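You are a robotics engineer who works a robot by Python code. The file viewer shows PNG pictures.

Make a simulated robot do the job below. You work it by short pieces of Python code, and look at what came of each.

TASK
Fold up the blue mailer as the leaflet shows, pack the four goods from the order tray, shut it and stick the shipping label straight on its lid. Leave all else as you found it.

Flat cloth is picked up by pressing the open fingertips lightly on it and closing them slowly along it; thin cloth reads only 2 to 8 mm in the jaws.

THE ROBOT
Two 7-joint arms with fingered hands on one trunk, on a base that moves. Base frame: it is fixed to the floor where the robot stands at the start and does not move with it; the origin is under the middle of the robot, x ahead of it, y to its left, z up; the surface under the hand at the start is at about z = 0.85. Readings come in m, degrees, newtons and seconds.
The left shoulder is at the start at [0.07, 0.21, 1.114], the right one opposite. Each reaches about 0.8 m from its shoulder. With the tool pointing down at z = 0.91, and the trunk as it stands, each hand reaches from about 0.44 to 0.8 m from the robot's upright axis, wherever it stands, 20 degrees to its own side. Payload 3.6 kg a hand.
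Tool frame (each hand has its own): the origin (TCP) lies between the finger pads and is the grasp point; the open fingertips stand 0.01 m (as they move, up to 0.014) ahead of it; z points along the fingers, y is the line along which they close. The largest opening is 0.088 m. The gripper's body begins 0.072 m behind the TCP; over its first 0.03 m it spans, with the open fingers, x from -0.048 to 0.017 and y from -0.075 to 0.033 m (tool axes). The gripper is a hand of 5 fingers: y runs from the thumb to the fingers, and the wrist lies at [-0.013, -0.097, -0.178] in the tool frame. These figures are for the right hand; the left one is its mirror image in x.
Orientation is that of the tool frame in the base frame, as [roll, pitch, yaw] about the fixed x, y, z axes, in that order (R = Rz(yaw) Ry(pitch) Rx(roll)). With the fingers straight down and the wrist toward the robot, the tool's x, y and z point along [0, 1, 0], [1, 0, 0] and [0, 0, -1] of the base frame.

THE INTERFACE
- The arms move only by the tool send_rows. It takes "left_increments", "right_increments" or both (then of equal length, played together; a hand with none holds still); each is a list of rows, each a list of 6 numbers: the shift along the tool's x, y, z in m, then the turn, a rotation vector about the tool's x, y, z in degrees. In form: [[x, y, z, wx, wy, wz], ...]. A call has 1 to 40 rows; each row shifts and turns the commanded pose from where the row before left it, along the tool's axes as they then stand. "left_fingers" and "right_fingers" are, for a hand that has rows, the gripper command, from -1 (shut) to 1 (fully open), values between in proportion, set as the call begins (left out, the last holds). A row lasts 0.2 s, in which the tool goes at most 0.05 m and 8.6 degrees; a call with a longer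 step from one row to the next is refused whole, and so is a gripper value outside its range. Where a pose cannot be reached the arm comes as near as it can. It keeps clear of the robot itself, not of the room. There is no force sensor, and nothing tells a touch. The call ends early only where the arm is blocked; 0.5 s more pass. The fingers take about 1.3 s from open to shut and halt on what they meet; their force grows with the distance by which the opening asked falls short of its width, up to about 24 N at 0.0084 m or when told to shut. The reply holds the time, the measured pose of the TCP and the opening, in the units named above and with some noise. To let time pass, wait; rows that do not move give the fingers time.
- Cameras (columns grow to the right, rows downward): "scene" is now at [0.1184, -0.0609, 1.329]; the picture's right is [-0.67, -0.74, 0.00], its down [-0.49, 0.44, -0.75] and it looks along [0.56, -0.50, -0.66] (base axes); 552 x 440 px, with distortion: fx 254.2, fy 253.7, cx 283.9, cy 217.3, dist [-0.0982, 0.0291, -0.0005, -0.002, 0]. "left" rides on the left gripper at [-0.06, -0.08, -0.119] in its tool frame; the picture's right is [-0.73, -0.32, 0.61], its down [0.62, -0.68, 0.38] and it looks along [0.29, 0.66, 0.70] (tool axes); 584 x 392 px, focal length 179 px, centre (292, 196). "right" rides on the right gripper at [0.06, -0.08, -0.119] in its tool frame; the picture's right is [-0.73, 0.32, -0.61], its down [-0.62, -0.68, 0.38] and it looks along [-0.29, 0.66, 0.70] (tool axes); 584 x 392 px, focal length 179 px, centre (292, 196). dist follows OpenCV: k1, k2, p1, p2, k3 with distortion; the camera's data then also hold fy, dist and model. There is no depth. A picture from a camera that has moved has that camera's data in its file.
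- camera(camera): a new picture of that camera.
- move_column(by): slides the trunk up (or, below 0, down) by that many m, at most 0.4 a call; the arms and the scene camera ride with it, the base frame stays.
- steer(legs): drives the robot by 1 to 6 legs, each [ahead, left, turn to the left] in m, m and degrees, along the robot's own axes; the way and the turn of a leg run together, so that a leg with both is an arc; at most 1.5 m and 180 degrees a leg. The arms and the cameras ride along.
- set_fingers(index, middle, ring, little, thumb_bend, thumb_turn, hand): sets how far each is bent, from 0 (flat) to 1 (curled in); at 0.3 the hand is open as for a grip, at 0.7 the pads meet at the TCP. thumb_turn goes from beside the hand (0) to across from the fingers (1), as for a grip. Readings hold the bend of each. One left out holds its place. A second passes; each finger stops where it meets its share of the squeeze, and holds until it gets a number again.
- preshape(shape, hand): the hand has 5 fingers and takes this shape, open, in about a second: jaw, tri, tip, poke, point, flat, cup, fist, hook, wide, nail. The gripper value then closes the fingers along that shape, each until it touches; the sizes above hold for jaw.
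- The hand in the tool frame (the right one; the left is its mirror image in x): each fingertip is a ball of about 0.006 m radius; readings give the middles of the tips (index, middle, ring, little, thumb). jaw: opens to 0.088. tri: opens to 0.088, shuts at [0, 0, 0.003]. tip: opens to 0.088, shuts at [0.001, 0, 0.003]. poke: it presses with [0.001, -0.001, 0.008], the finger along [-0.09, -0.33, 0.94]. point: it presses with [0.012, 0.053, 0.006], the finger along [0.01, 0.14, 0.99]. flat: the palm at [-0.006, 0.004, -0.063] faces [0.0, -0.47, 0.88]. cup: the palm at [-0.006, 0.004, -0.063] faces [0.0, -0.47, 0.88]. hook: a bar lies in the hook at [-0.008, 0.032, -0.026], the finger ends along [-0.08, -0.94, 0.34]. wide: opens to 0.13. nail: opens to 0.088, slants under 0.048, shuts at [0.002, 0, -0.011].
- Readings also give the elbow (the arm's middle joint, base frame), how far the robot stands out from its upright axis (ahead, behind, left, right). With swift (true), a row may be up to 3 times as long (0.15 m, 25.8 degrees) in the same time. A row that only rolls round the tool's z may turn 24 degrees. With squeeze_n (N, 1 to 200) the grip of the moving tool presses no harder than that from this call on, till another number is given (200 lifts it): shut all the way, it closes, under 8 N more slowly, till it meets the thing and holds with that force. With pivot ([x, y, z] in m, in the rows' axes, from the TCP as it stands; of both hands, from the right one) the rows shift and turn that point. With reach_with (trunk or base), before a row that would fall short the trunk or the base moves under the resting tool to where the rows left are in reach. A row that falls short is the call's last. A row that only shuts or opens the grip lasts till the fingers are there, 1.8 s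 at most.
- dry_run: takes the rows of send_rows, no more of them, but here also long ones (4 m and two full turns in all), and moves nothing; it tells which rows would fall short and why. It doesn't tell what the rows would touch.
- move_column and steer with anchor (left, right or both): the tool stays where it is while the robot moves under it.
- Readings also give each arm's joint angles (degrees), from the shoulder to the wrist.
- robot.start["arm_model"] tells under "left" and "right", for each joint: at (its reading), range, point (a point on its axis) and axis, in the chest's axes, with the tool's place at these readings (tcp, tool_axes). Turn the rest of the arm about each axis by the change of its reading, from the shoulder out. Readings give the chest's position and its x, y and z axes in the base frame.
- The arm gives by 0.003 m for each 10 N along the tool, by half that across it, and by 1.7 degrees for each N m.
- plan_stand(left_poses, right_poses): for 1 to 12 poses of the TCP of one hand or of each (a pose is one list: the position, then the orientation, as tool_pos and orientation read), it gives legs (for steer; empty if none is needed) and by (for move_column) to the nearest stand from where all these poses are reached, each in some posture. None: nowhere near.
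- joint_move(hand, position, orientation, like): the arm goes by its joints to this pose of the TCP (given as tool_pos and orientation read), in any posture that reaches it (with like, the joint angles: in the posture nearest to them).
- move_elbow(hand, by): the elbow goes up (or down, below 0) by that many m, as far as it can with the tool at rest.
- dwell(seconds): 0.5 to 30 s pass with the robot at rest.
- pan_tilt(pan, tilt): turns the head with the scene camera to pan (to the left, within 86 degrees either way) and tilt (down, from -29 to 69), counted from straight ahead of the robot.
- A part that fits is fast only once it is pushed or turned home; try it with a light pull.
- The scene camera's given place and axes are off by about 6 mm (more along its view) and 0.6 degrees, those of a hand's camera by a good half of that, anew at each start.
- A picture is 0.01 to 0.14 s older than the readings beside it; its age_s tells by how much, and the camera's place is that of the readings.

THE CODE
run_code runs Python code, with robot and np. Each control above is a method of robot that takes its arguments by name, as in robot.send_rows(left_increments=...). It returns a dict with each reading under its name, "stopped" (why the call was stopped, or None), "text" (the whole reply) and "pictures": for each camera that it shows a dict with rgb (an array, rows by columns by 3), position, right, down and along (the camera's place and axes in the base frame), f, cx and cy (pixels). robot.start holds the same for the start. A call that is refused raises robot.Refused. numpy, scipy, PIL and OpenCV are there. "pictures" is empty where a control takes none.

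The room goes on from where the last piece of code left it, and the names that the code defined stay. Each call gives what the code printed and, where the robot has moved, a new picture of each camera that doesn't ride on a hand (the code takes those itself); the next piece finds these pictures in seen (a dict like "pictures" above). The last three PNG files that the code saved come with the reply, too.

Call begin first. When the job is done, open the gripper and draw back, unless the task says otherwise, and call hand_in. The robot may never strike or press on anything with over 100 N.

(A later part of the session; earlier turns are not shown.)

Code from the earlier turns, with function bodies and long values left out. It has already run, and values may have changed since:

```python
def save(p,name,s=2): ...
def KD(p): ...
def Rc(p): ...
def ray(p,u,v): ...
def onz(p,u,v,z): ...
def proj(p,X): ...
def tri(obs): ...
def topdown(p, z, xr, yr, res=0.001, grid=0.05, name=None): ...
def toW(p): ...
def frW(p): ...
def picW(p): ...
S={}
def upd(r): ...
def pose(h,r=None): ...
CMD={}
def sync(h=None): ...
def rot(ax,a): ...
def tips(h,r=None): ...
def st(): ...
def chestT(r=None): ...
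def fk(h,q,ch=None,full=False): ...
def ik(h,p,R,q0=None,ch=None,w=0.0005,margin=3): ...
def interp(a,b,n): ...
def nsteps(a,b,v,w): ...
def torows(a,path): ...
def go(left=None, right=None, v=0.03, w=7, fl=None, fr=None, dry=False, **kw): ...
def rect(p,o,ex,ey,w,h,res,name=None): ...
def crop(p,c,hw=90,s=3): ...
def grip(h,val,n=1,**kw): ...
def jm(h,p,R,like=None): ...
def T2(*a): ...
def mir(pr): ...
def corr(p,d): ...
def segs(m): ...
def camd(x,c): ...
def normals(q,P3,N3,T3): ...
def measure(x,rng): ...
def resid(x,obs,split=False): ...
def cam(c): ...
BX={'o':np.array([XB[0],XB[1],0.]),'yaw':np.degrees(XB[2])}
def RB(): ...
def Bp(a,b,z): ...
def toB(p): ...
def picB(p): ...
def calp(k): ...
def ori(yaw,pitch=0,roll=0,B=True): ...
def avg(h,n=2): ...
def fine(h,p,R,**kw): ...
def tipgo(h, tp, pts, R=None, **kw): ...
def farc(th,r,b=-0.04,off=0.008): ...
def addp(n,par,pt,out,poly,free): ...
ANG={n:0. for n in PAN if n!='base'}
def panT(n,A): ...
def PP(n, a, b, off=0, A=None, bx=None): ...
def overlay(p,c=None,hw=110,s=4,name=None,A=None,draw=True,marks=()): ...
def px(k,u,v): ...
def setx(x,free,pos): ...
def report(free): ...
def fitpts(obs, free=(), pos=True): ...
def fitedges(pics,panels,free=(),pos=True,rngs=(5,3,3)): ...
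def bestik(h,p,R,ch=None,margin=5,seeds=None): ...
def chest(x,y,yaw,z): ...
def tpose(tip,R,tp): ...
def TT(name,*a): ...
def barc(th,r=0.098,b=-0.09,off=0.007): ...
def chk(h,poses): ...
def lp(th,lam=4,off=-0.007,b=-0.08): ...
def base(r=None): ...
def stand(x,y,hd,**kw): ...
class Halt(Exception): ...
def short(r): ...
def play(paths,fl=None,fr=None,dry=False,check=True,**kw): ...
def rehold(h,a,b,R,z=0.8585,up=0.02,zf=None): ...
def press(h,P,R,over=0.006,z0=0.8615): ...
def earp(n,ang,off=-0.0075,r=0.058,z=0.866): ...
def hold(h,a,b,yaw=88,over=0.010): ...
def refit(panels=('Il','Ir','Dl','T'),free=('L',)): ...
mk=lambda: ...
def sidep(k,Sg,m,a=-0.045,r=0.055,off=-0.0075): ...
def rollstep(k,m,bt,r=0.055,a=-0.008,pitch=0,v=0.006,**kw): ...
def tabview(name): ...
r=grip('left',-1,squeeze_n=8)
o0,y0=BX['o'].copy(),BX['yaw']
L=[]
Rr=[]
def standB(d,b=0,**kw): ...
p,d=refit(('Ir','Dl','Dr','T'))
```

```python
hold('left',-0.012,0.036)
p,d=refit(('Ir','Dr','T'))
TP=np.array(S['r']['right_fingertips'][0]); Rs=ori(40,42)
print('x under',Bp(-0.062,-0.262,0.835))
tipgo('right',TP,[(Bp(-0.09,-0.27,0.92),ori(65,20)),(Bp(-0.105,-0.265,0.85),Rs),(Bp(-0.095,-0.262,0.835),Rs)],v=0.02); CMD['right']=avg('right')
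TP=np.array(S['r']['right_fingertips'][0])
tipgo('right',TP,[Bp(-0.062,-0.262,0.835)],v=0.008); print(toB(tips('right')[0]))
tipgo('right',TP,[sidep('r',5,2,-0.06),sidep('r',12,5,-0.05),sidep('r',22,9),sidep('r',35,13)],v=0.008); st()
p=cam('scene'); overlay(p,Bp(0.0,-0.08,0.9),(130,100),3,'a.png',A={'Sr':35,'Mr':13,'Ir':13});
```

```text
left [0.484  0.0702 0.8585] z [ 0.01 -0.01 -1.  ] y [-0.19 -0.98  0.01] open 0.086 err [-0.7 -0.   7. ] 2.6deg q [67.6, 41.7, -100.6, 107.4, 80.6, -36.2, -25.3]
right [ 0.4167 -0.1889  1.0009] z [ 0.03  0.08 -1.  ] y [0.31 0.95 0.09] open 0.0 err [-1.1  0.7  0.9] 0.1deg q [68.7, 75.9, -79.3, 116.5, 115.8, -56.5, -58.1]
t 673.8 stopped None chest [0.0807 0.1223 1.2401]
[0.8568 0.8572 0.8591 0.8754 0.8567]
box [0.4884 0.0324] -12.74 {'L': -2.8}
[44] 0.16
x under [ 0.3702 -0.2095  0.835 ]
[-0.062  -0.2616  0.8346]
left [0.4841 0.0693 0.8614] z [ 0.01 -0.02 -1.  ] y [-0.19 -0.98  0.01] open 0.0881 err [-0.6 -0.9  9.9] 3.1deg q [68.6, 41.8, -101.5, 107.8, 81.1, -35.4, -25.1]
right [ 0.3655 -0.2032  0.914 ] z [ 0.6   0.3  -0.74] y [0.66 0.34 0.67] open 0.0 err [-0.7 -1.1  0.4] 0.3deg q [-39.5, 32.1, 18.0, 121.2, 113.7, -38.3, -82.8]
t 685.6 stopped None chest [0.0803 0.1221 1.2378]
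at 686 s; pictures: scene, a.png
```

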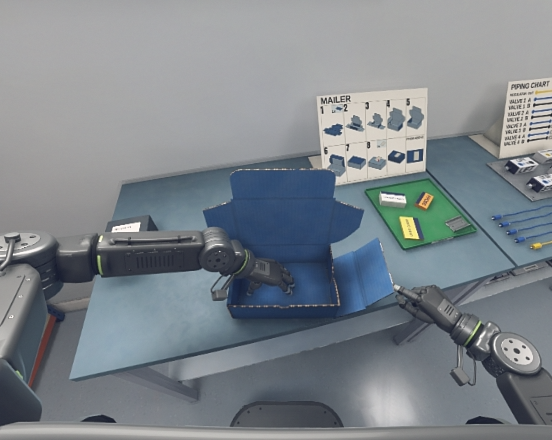

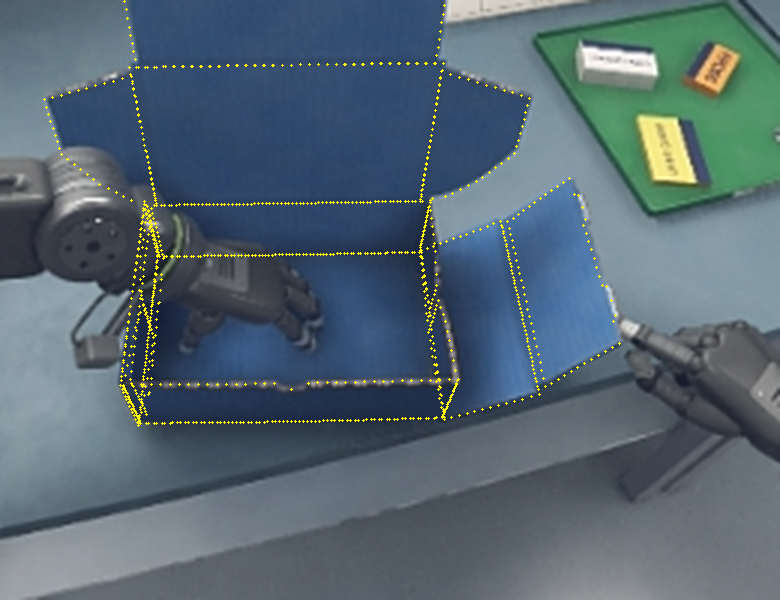

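```python
seq=[(sidep('r',50,15,-0.04),ori(52,40)),(sidep('r',65,15,-0.035),ori(62,36)),(sidep('r',80,15,-0.03),ori(70,32)),(sidep('r',89,16,-0.03),ori(75,28))]
tipgo('right',TP,seq,v=0.008,w=4)
overlay(cam('left'),Bp(0,-0.1,0.9),(150,120),3,name='a.png',A={'Sr':89,'Mr':16,'Ir':16})
seq=[(sidep('r',90,22,-0.025),ori(82,18)),(sidep('r',90,30,-0.02),ori(90,8))]
tipgo('right',TP,seq,v=0.006,w=4); st()
upd(robot.preshape(shape='jaw',hand='right')); print(toB(tips('right')),S['r']['right_opening'])
A={'Sr':90,'Mr':30,'Ir':30}
p=cam('scene'); overlay(p,Bp(0.0,-0.06,0.92),(130,100),3,'b.png',A=A); overlay(cam('left'),Bp(0,-0.1,0.9),(150,120),3,name='c.png',A=A);
```

```text
left [0.4842 0.0693 0.8613] z [ 0.01 -0.02 -1.  ] y [-0.19 -0.98  0.01] open 0.0881 err [-0.5 -0.9  9.8] 3.1deg q [68.7, 41.9, -101.5, 107.9, 81.3, -35.5, -25.2]
right [ 0.4511 -0.0858  0.9665] z [ 0.03  0.14 -0.99] y [0.21 0.97 0.15] open 0.0 err [-1.5 -0.5  1.9] 0.5deg q [33.3, 47.5, -39.3, 114.6, 90.8, -72.7, -45.8]
t 692.2 stopped None chest [0.0809 0.1232 1.2372]
[[-0.0175 -0.0732  0.9724]
 [-0.0012 -0.0784  0.9686]
 [ 0.0129 -0.0814  0.9708]
 [ 0.0248 -0.0857  0.9839]
 [-0.0116 -0.1663  0.9578]] 0.078
at 694 s; pictures: scene, a.png, b.png, c.png
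```

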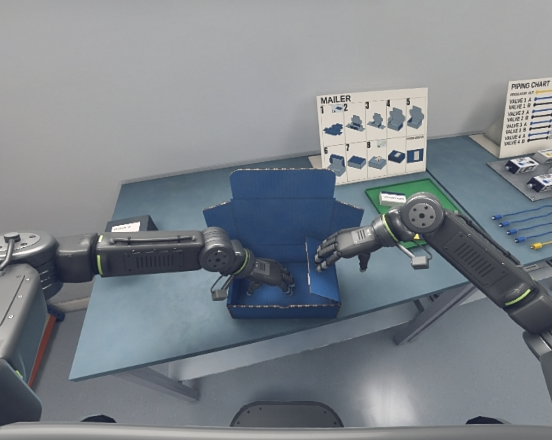

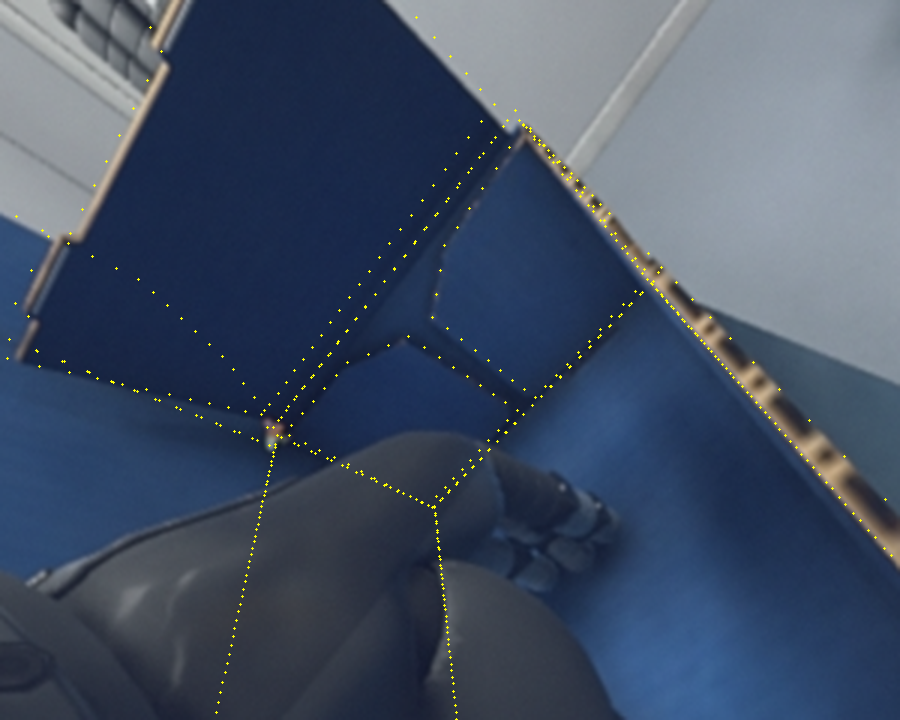

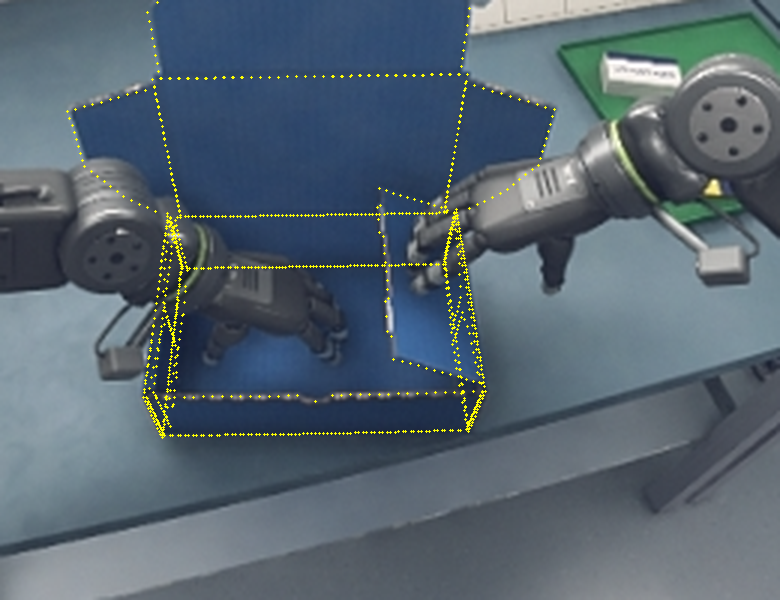

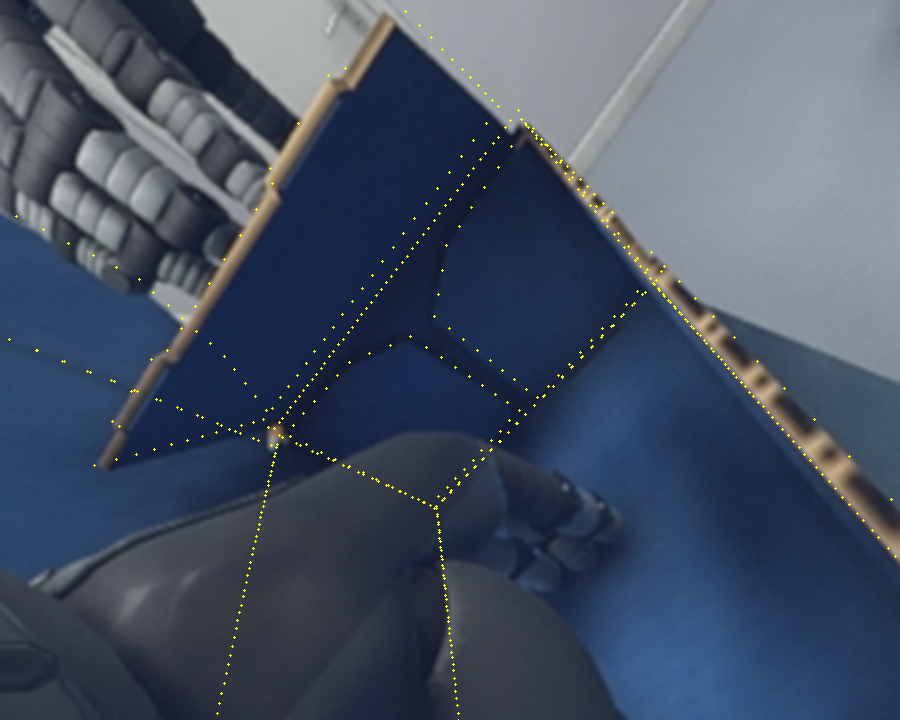

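```python
rollstep('r',38,0.16,pitch=5)
rollstep('r',45,0.148,pitch=3)
rollstep('r',52,0.136,pitch=2)
rollstep('r',59,0.128,pitch=1)
overlay(cam('left'),Bp(0,-0.1,0.9),(150,120),3,name='a.png',A={'Sr':90,'Mr':59,'Ir':59})
assert abs(pose('right')[0][2]-CMD['right'][0][2])<0.004
rollstep('r',66,0.128,r=0.057,pitch=1)
rollstep('r',73,0.128,r=0.058,pitch=0)
rollstep('r',80,0.128,r=0.060,pitch=0)
overlay(cam('left'),Bp(0,-0.1,0.89),(130,100),4,name='b.png',draw=False)
```

```text
m 38 want [0.0643 0.9549] fingers [-0.0668  0.9563] thumb [-0.1597  0.9489] open 0.0803 err [-1.2 -0.3  1. ]
m 45 want [0.0604 0.9413] fingers [-0.0634  0.9428] thumb [-0.1476  0.938 ] open 0.075 err [ 0.1 -0.9  0.7]
m 52 want [0.0598 0.9272] fingers [-0.0608  0.9303] thumb [-0.1378  0.9267] open 0.0626 err [1.1 0.4 2.3]
m 59 want [0.0626 0.9134] fingers [-0.0648  0.9144] thumb [-0.1265  0.9129] open 0.0495 err [-1.   0.6  0.6]
m 66 want [0.067  0.8994] fingers [-0.068   0.9009] thumb [-0.1295  0.9001] open 0.0475 err [ 0.2 -0.7  0.9]
m 73 want [0.0755 0.8874] fingers [-0.0811  0.8894] thumb [-0.1272  0.889 ] open 0.035 err [-0.2 -1.9  1.4]
m 80 want [0.0865 0.8768] fingers [-0.0926  0.8831] thumb [-0.128   0.8834] open 0.0275 err [-0.7 -3.3  5.2]
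at 703 s; pictures: scene, a.png, b.png
```

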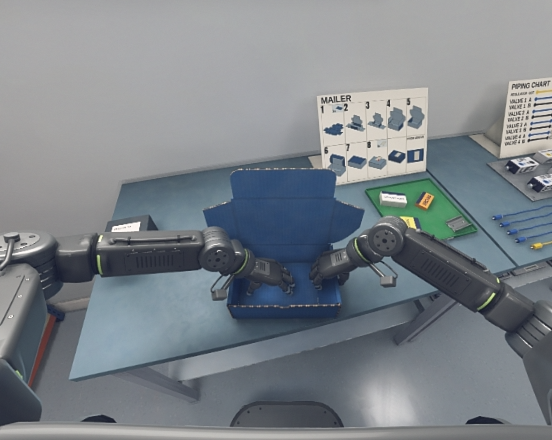

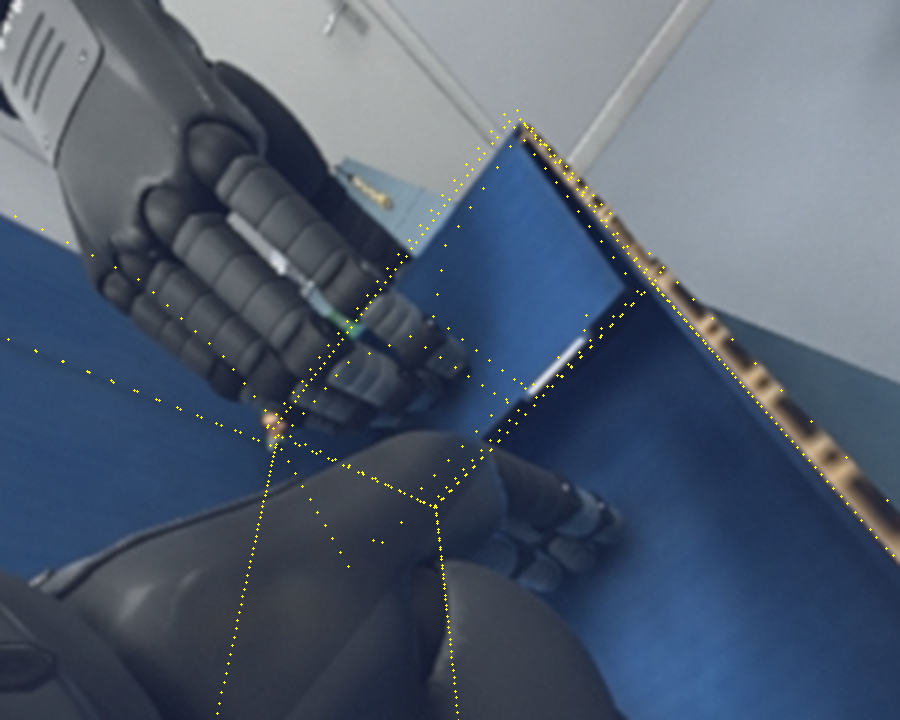

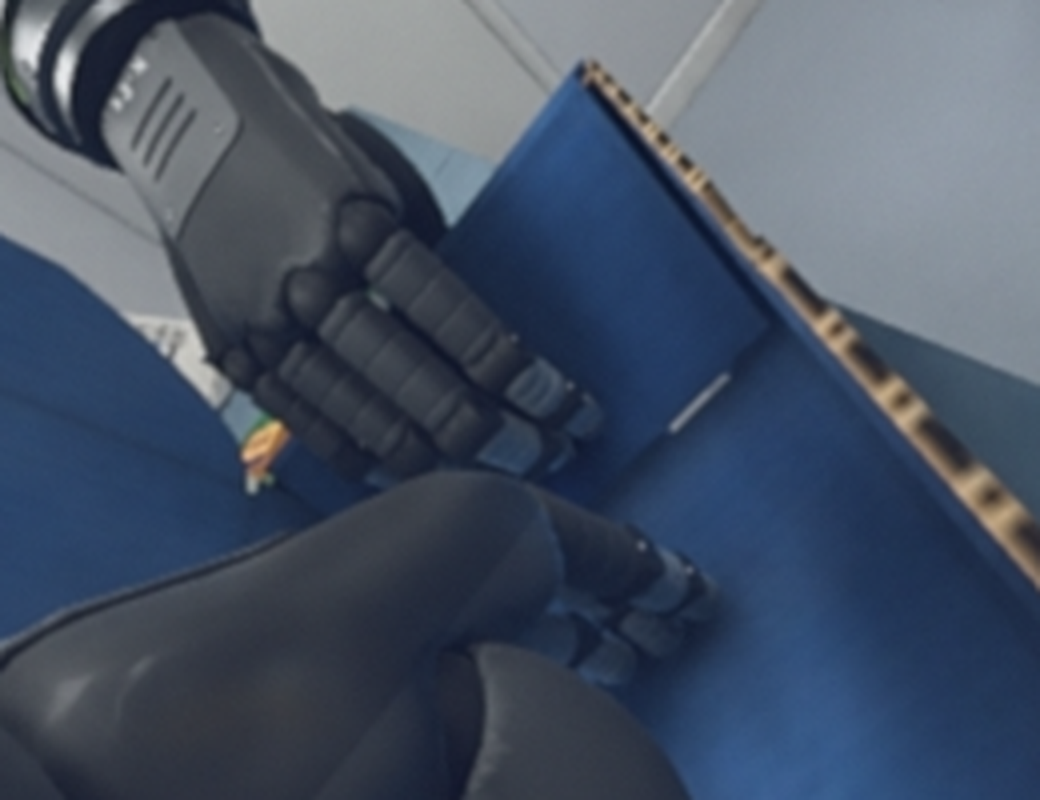

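```python
sync('right'); print(toB(CMD['right'][0]))
go(right=(Bp(-0.008,-0.107,0.883),ori(90)),fr=0.033/0.044-1); print(S['r']['right_opening'],toB(tips('right'))[[1,4]])
go(right=(Bp(-0.008,-0.1055,0.872),ori(90)),fr=0.037/0.044-1,v=0.004); print(S['r']['right_opening'],toB(tips('right'))[[1,4]])
go(right=(Bp(-0.008,-0.110,0.872),ori(90)),fr=0.022/0.044-1,v=0.004,squeeze_n=200); print(S['r']['right_opening'],toB(tips('right'))[[1,4]])
go(right=(Bp(-0.008,-0.1165,0.873),ori(90)),fr=-1,v=0.002); upd(robot.dwell(seconds=1.5)); print(S['r']['right_opening'],toB(tips('right'))[[1,4]]); st()
pl=cam('left'); overlay(pl,Bp(-0.04,-0.11,0.86),(60,50),8,name='a.png',draw=False,marks=[Bp(a,-b,0.8515) for a in(-0.056,-0.025) for b in(0.112,0.1165)])
```

```text
[-0.008  -0.1106  0.885 ]
0.0324 [[ 0.0029 -0.0825  0.8782]
 [-0.0056 -0.1294  0.8784]]
0.0362 [[ 0.0033 -0.0792  0.8659]
 [-0.0069 -0.1269  0.867 ]]
0.0294 [[ 0.0015 -0.0878  0.8663]
 [-0.0076 -0.1266  0.8677]]
0.0167 [[ 0.0022 -0.1017  0.8657]
 [-0.0073 -0.1269  0.8665]]
left [0.4843 0.0683 0.8607] z [ 0.01 -0.01 -1.  ] y [-0.19 -0.98  0.01] open 0.0873 err [-0.4 -1.9  9.2] 3.0deg q [68.8, 41.9, -101.5, 108.0, 81.3, -35.6, -25.2]
right [ 0.456  -0.0783  0.8674] z [-0.  0. -1.] y [ 0.22  0.98 -0.  ] open 0.0167 err [ 1.1  1.1 -5.6] 0.1deg q [35.0, 44.2, -55.0, 106.4, 79.2, -65.2, -47.1]
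t 709.5 stopped None chest [0.0808 0.121  1.2368]
at 710 s; pictures: scene, a.png
```

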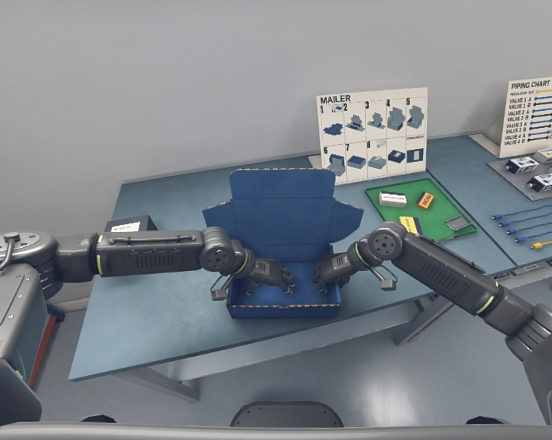

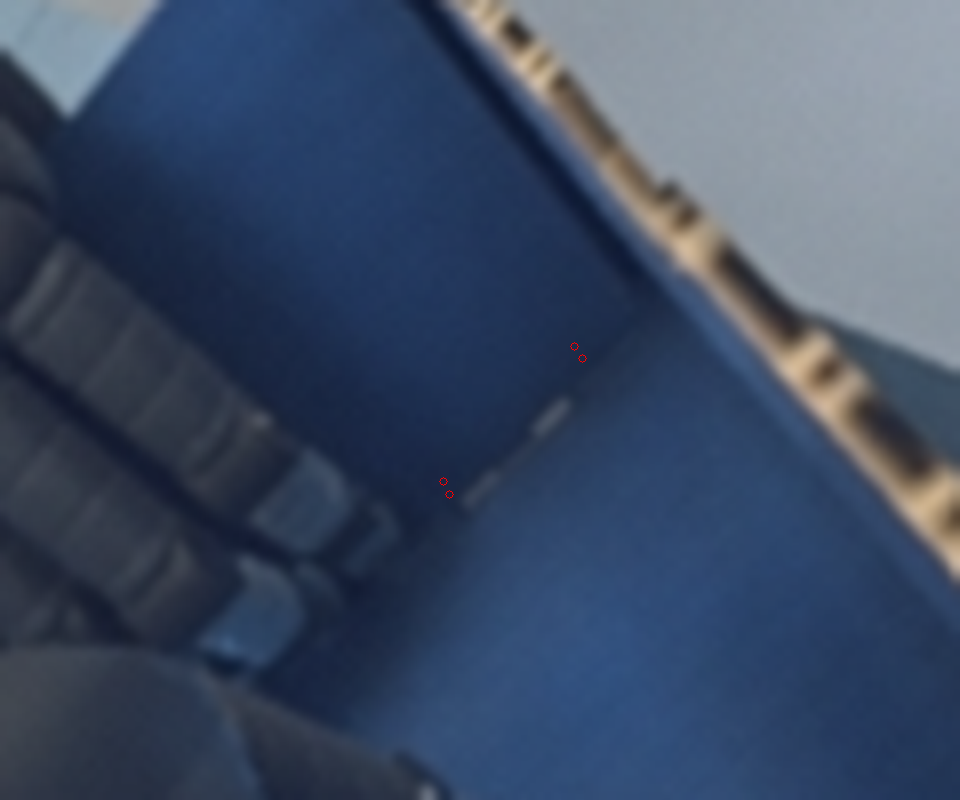

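```python
go(right=(CMD['right'][0]+[0,0,0.006],None),v=0.002); upd(robot.dwell(seconds=1.0)); T=toB(tips('right'))[[1,4]]; print(S['r']['right_opening'],T)
if T[0,1]-T[1,1]>0.018:
    go(right=(CMD['right'][0]+RB()@[0,0.003,0],None),fr=0.024/0.044-1); print(S['r']['right_opening'],toB(tips('right'))[[1,4]])
    go(right=(CMD['right'][0]+RB()@[0,-0.004,0],None),fr=-1,v=0.001); upd(robot.dwell(seconds=1.5)); print(S['r']['right_opening'],toB(tips('right'))[[1,4]])
pl=cam('left'); overlay(pl,Bp(-0.04,-0.11,0.86),(60,50),8,name='a.png',draw=False,marks=[Bp(a,-b,0.8515) for a in(-0.056,-0.025) for b in(0.112,0.1165)]); st()
```

```text
0.0073 [[ 0.001  -0.1076  0.8697]
 [-0.0083 -0.1257  0.8689]]
0.018 [[ 0.0015 -0.0984  0.8705]
 [-0.0074 -0.1289  0.8696]]
0.0003 [[ 0.0014 -0.1113  0.8725]
 [-0.0077 -0.1269  0.873 ]]
left [0.4843 0.0701 0.8608] z [ 0.01 -0.02 -1.  ] y [-0.19 -0.98  0.02] open 0.0881 err [-0.4 -0.1  9.3] 3.2deg q [68.8, 41.9, -101.4, 107.9, 81.2, -35.5, -25.1]
right [ 0.4559 -0.0761  0.8745] z [-0.  0. -1.] y [0.21 0.98 0.  ] open 0.0003 err [ 1.2  4.3 -4.5] 0.6deg q [35.5, 44.4, -54.7, 107.1, 79.9, -65.8, -46.9]
t 716.2 stopped None chest [0.0811 0.1238 1.2372]
at 716 s; pictures: scene, a.png
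```

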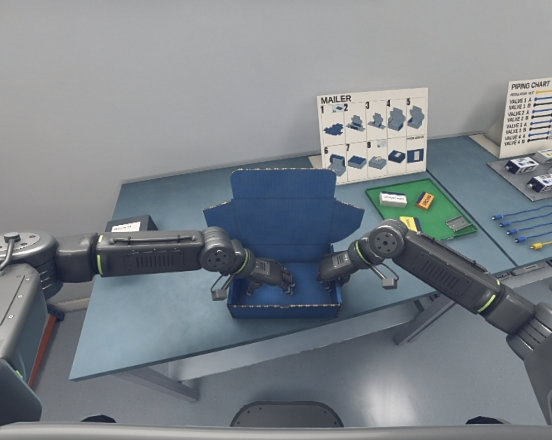

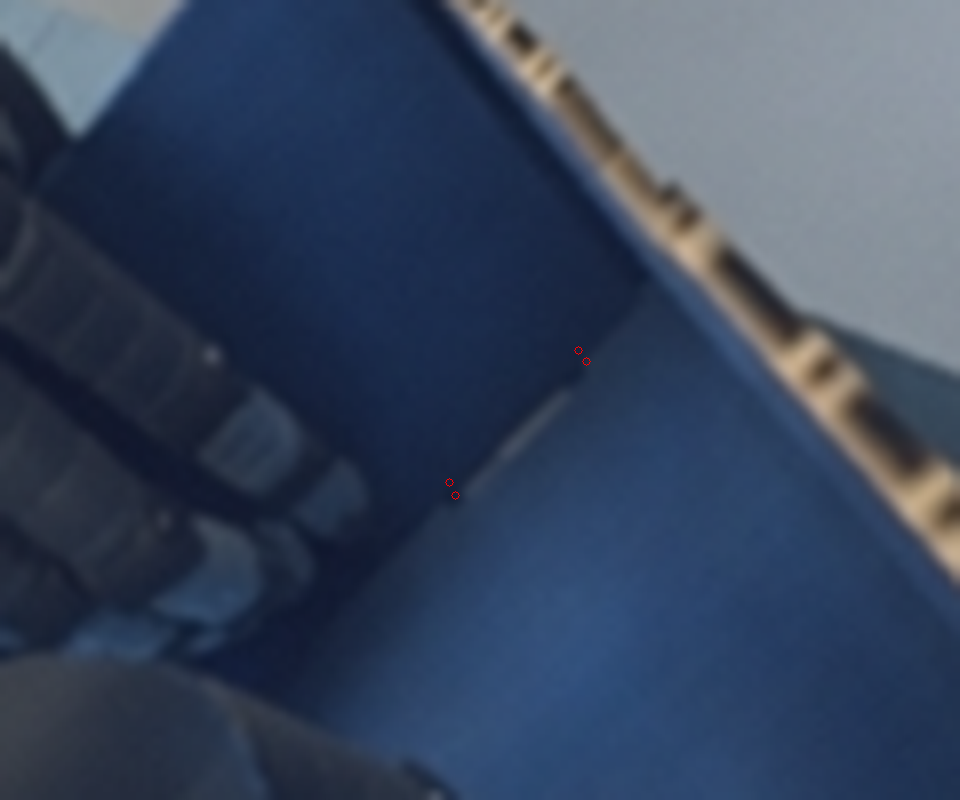

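```python
go(right=(CMD['right'][0]+RB()@[0,0.002,0.002],None),fr=0.04/0.044-1); upd(robot.dwell(seconds=1))
go(right=(CMD['right'][0]+[0,0,0.10],None),v=0.02)
go(left=(CMD['left'][0]+[0,0,0.025],ori(-88)),v=0.008); go(left=(CMD['left'][0]+[0,0,0.11],None)); sync()
ANG.update(Sr=90,Mr=90,Ir=90)
go(left=(Bp(-0.04,0.20,1.03),ori(-75)))
p,d=refit(('Dl','Dr','T')); overlay(p,Bp(0.0,0,0.9),(90,80),5,'a.png',draw=False)
go(right=(Bp(0.0,-0.0,0.955),ori(60,0)),fr=1); upd(robot.dwell(seconds=0.5)); pr=cam('right'); overlay(pr,None,s=2,name='b.png',draw=False)
go(right=(Bp(0.0,-0.06,0.97),ori(5,0))); upd(robot.dwell(seconds=0.5)); pr2=cam('right'); overlay(pr2,None,s=2,name='c.png',draw=False); st()
```

```text
box [0.4944 0.0274] -11.83 {'L': -1.0}
[39] 0.21
left [0.4942 0.2345 1.0288] z [ 0.   -0.01 -1.  ] y [ 0.04 -1.    0.01] open 0.0819 err [ 0.7 -1.8 -1.2] 0.4deg q [81.1, 80.7, -88.7, 130.7, 101.8, -51.7, -30.7]
right [ 0.4814 -0.0309  0.9685] z [ 0.   -0.01 -1.  ] y [ 0.99 -0.12  0.  ] open 0.0877 err [-0.7  0.4 -1.5] 0.4deg q [85.5, 34.5, -106.7, 130.0, 36.8, -81.1, 97.9]
t 739.9 stopped None chest [0.0848 0.121  1.2455]
at 741 s; pictures: scene, a.png, b.png, c.png
```

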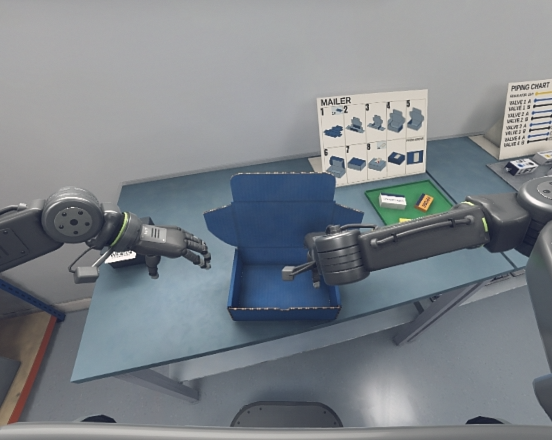

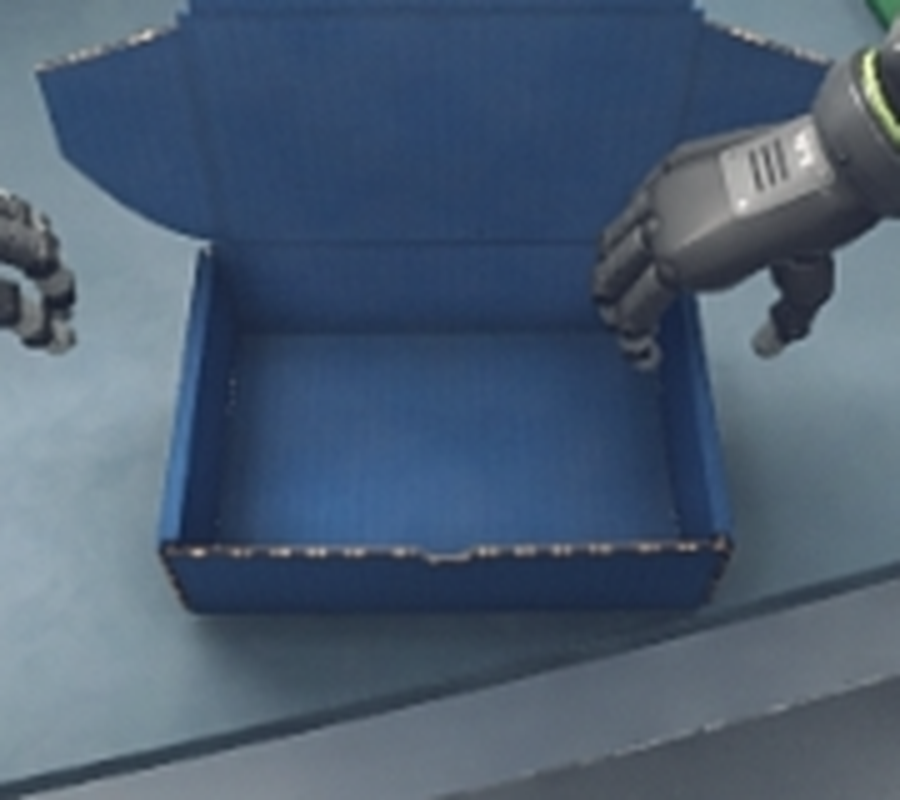

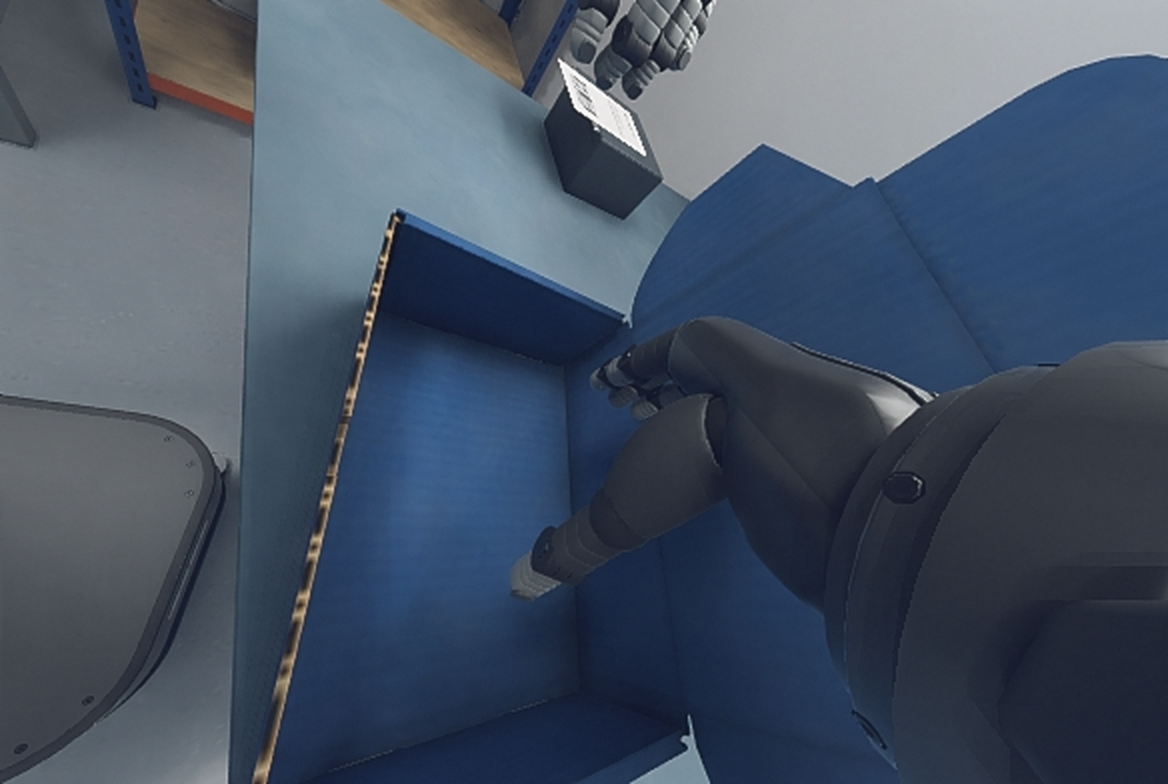

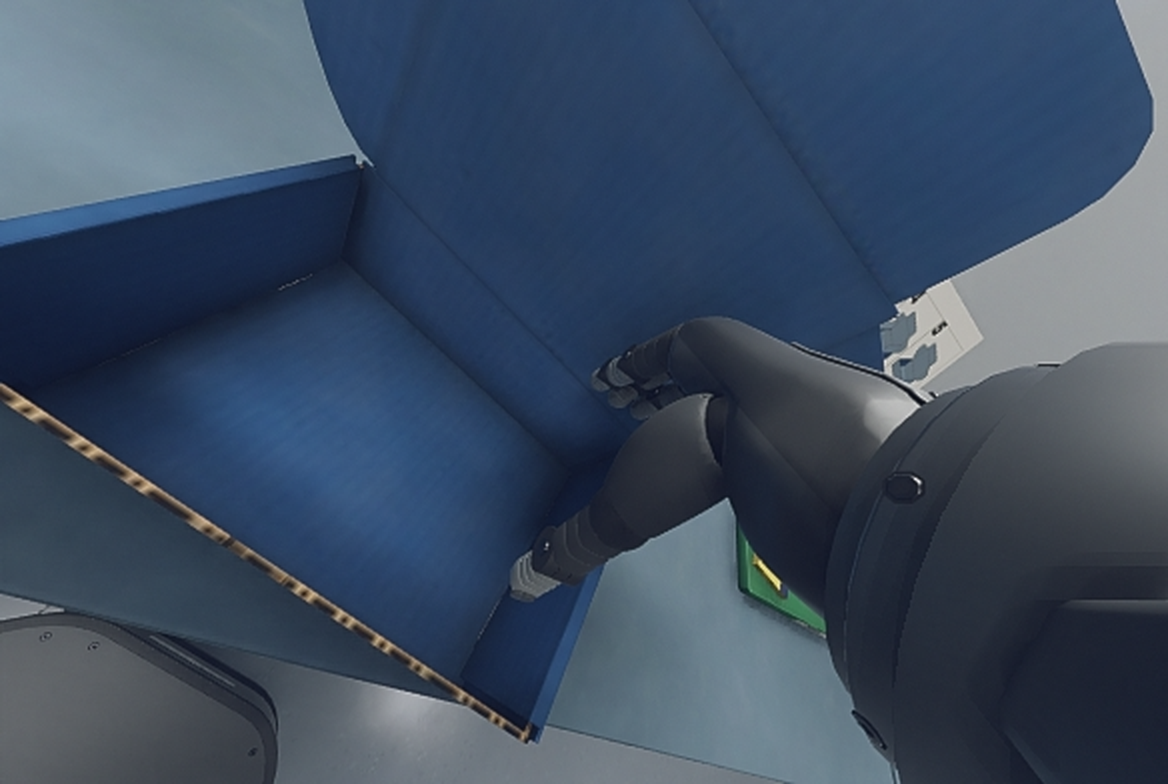

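```python
for nm,u,v in [('LB corner',343,259),('RB corner',567,467),('RF corner',461,681),('Ltab b1',279,290),('Ltab b2',312,277),('Ltab f1',119,355),('Ltab f2',170,334),('Rtab f1',478,640),('Rtab f2',505,588)]:
    print(nm,toB(onz(*px('c',u,v),0.8518)))
for nm,u,v in [('LB corner',566,366),('RB corner',580,691),('Ltab',420,328),('Ltab',540,360),('Rtab',385,755),('Rtab',530,707)]:
    print(nm,toB(onz(*px('b',u,v),0.8518)))
TT('RF top',('c',526,737),('a',716,546)); TT('LB top',('c',360,164),('b',627,320)); TT('LF top',('b',397,215),('a',170,548))
```

```text
LB corner [0.0741 0.1139 0.8518]
RB corner [ 0.0691 -0.1069  0.8518]
RF corner [-0.079  -0.1116  0.8518]
Ltab b1 [0.0271 0.1125 0.8518]
Ltab b2 [0.0481 0.1115 0.8518]
Ltab f1 [-0.0463  0.1153  0.8518]
Ltab f2 [-0.0269  0.1147  0.8518]
Rtab f1 [-0.0598 -0.1091  0.8518]
Rtab f2 [-0.0297 -0.1087  0.8518]
LB corner [0.0745 0.1159 0.8518]
RB corner [ 0.0676 -0.1125  0.8518]
Ltab [-0.0477  0.1119  0.8518]
Ltab [0.0477 0.1142 0.8518]
Rtab [-0.0394 -0.11    0.8518]
Rtab [ 0.0329 -0.1115  0.8518]
RF top [ 0.3872 -0.0628  0.9297] B [-0.0864 -0.1103  0.9297] [[-1.8, 0.9], [0.4, -0.6]]
LB top [0.5863 0.1234 0.933 ] B [0.0703 0.1127 0.933 ] [[0.4, -0.1], [-0.3, -0.1]]
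LF top [0.4406 0.162  0.9281] B [-0.0802  0.1207  0.9281] [[0.1, -0.0], [0.0, 0.1]]
at 741 s; pictures: none, as the robot has not moved
```

```python
BX['o']=Bp(-0.004,0.002,0); BX['yaw']=-12.7
go(right=(Bp(-0.02,-0.117,0.975),ori(88)),left=(Bp(-0.02,0.117,0.975),ori(-88)),fl=0,fr=0)
fine('right',Bp(-0.02,-0.117,0.95),ori(90)); fine('left',Bp(-0.02,0.117,0.95),ori(-90))
go(right=(Bp(-0.02,-0.117,0.905),ori(90)),left=(Bp(-0.02,0.117,0.905),ori(-90)),v=0.015)
go(right=(None,None),left=(None,None),fl=-1,fr=-1,squeeze_n=8); upd(robot.dwell(seconds=0.5))
o0,y0=BX['o'].copy(),BX['yaw']; L=[];Rr=[]
for t in np.linspace(0,1,4)[1:]:
    BX['o']=o0+(np.array([0.53,0.0,0])-o0)*t; BX['yaw']=y0+(0-y0)*t
    L.append((Bp(-0.02,0.117,0.905),ori(-90))); Rr.append((Bp(-0.02,-0.117,0.905),ori(90)))
go(left=L,right=Rr,v=0.01,w=2.5); st()
go(right=(None,None),left=(None,None),fl=0,fr=0,squeeze_n=200); upd(robot.dwell(seconds=0.5))
go(right=(Bp(-0.02,-0.117,0.98),ori(90)),left=(Bp(-0.02,0.117,0.98),ori(-90)),v=0.02)
go(right=(Bp(-0.02,-0.22,1.02),ori(70)),left=(Bp(-0.04,0.22,1.04),ori(-70)))
p=cam('scene'); overlay(p,Bp(0.0,0,0.93),(120,110),4,'a.png');
```

```text
left [0.5106 0.1129 0.9047] z [ 0.  0. -1.] y [-0. -1. -0.] open 0.0016 err [ 0.6 -4.1 -0.3] 0.2deg q [69.9, 52.5, -96.1, 115.1, 78.6, -39.5, -15.9]
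right [ 0.5113 -0.1155  0.9046] z [ 0.01  0.01 -1.  ] y [-0.    1.    0.01] open 0.0038 err [ 1.3  1.5 -0.4] 0.6deg q [82.3, 43.5, -108.0, 90.1, 123.7, -50.5, -76.9]
t 758.5 stopped None chest [0.0833 0.1216 1.2414]
at 764 s; pictures: scene, a.png
```

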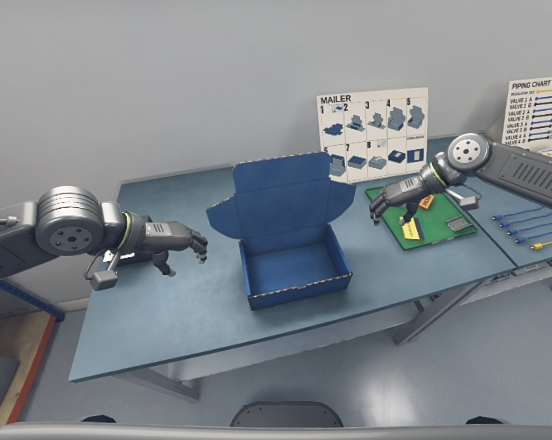

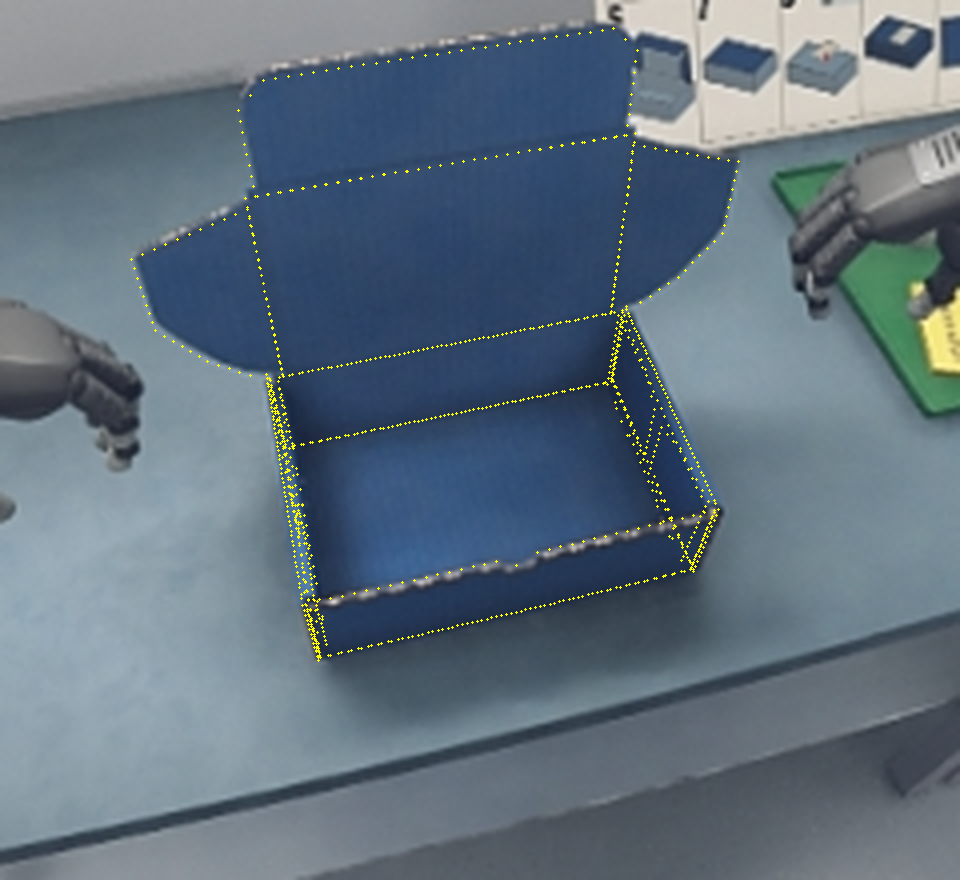

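```python
go(left=(np.array([0.46,0.42,1.06]),ori(-60)))
stand(0.07,-0.17,0); upd(robot.pan_tilt(pan=-15,tilt=50)); st()
G=[]
for P_,R_ in [([0.58,-0.56,1.02],ori(0,-12)),([0.60,-0.46,0.99],ori(50,-5)),([0.66,-0.60,1.0],ori(25,-8))]:
    go(right=(np.array(P_),R_),fr=1); upd(robot.dwell(seconds=0.5)); G.append(cam('right'))
for k,n in zip(G,'abc'): overlay(k,None,s=2,name=n+'.png',draw=False)
```

```text
base [ 0.063 -0.166 -0.4  ] None []
left [0.3675 0.2083 1.0611] z [ 0. -0. -1.] y [ 0.68 -0.73  0.  ] open 0.0434 err [-0.3  0.5  0.5] 0.0deg q [87.2, 119.2, -87.2, 132.0, 114.1, -59.0, -40.2]
right [ 0.5651 -0.399   1.0201] z [ 0.    0.01 -1.  ] y [0.11 0.99 0.01] open 0.0432 err [1.6 1.1 0. ] 0.0deg q [98.0, 60.6, -107.1, 95.4, 126.2, -58.1, -62.7]
t 769.3 stopped None chest [ 0.071  -0.1656  1.2343]
at 784 s; pictures: scene, a.png, b.png, c.png
```

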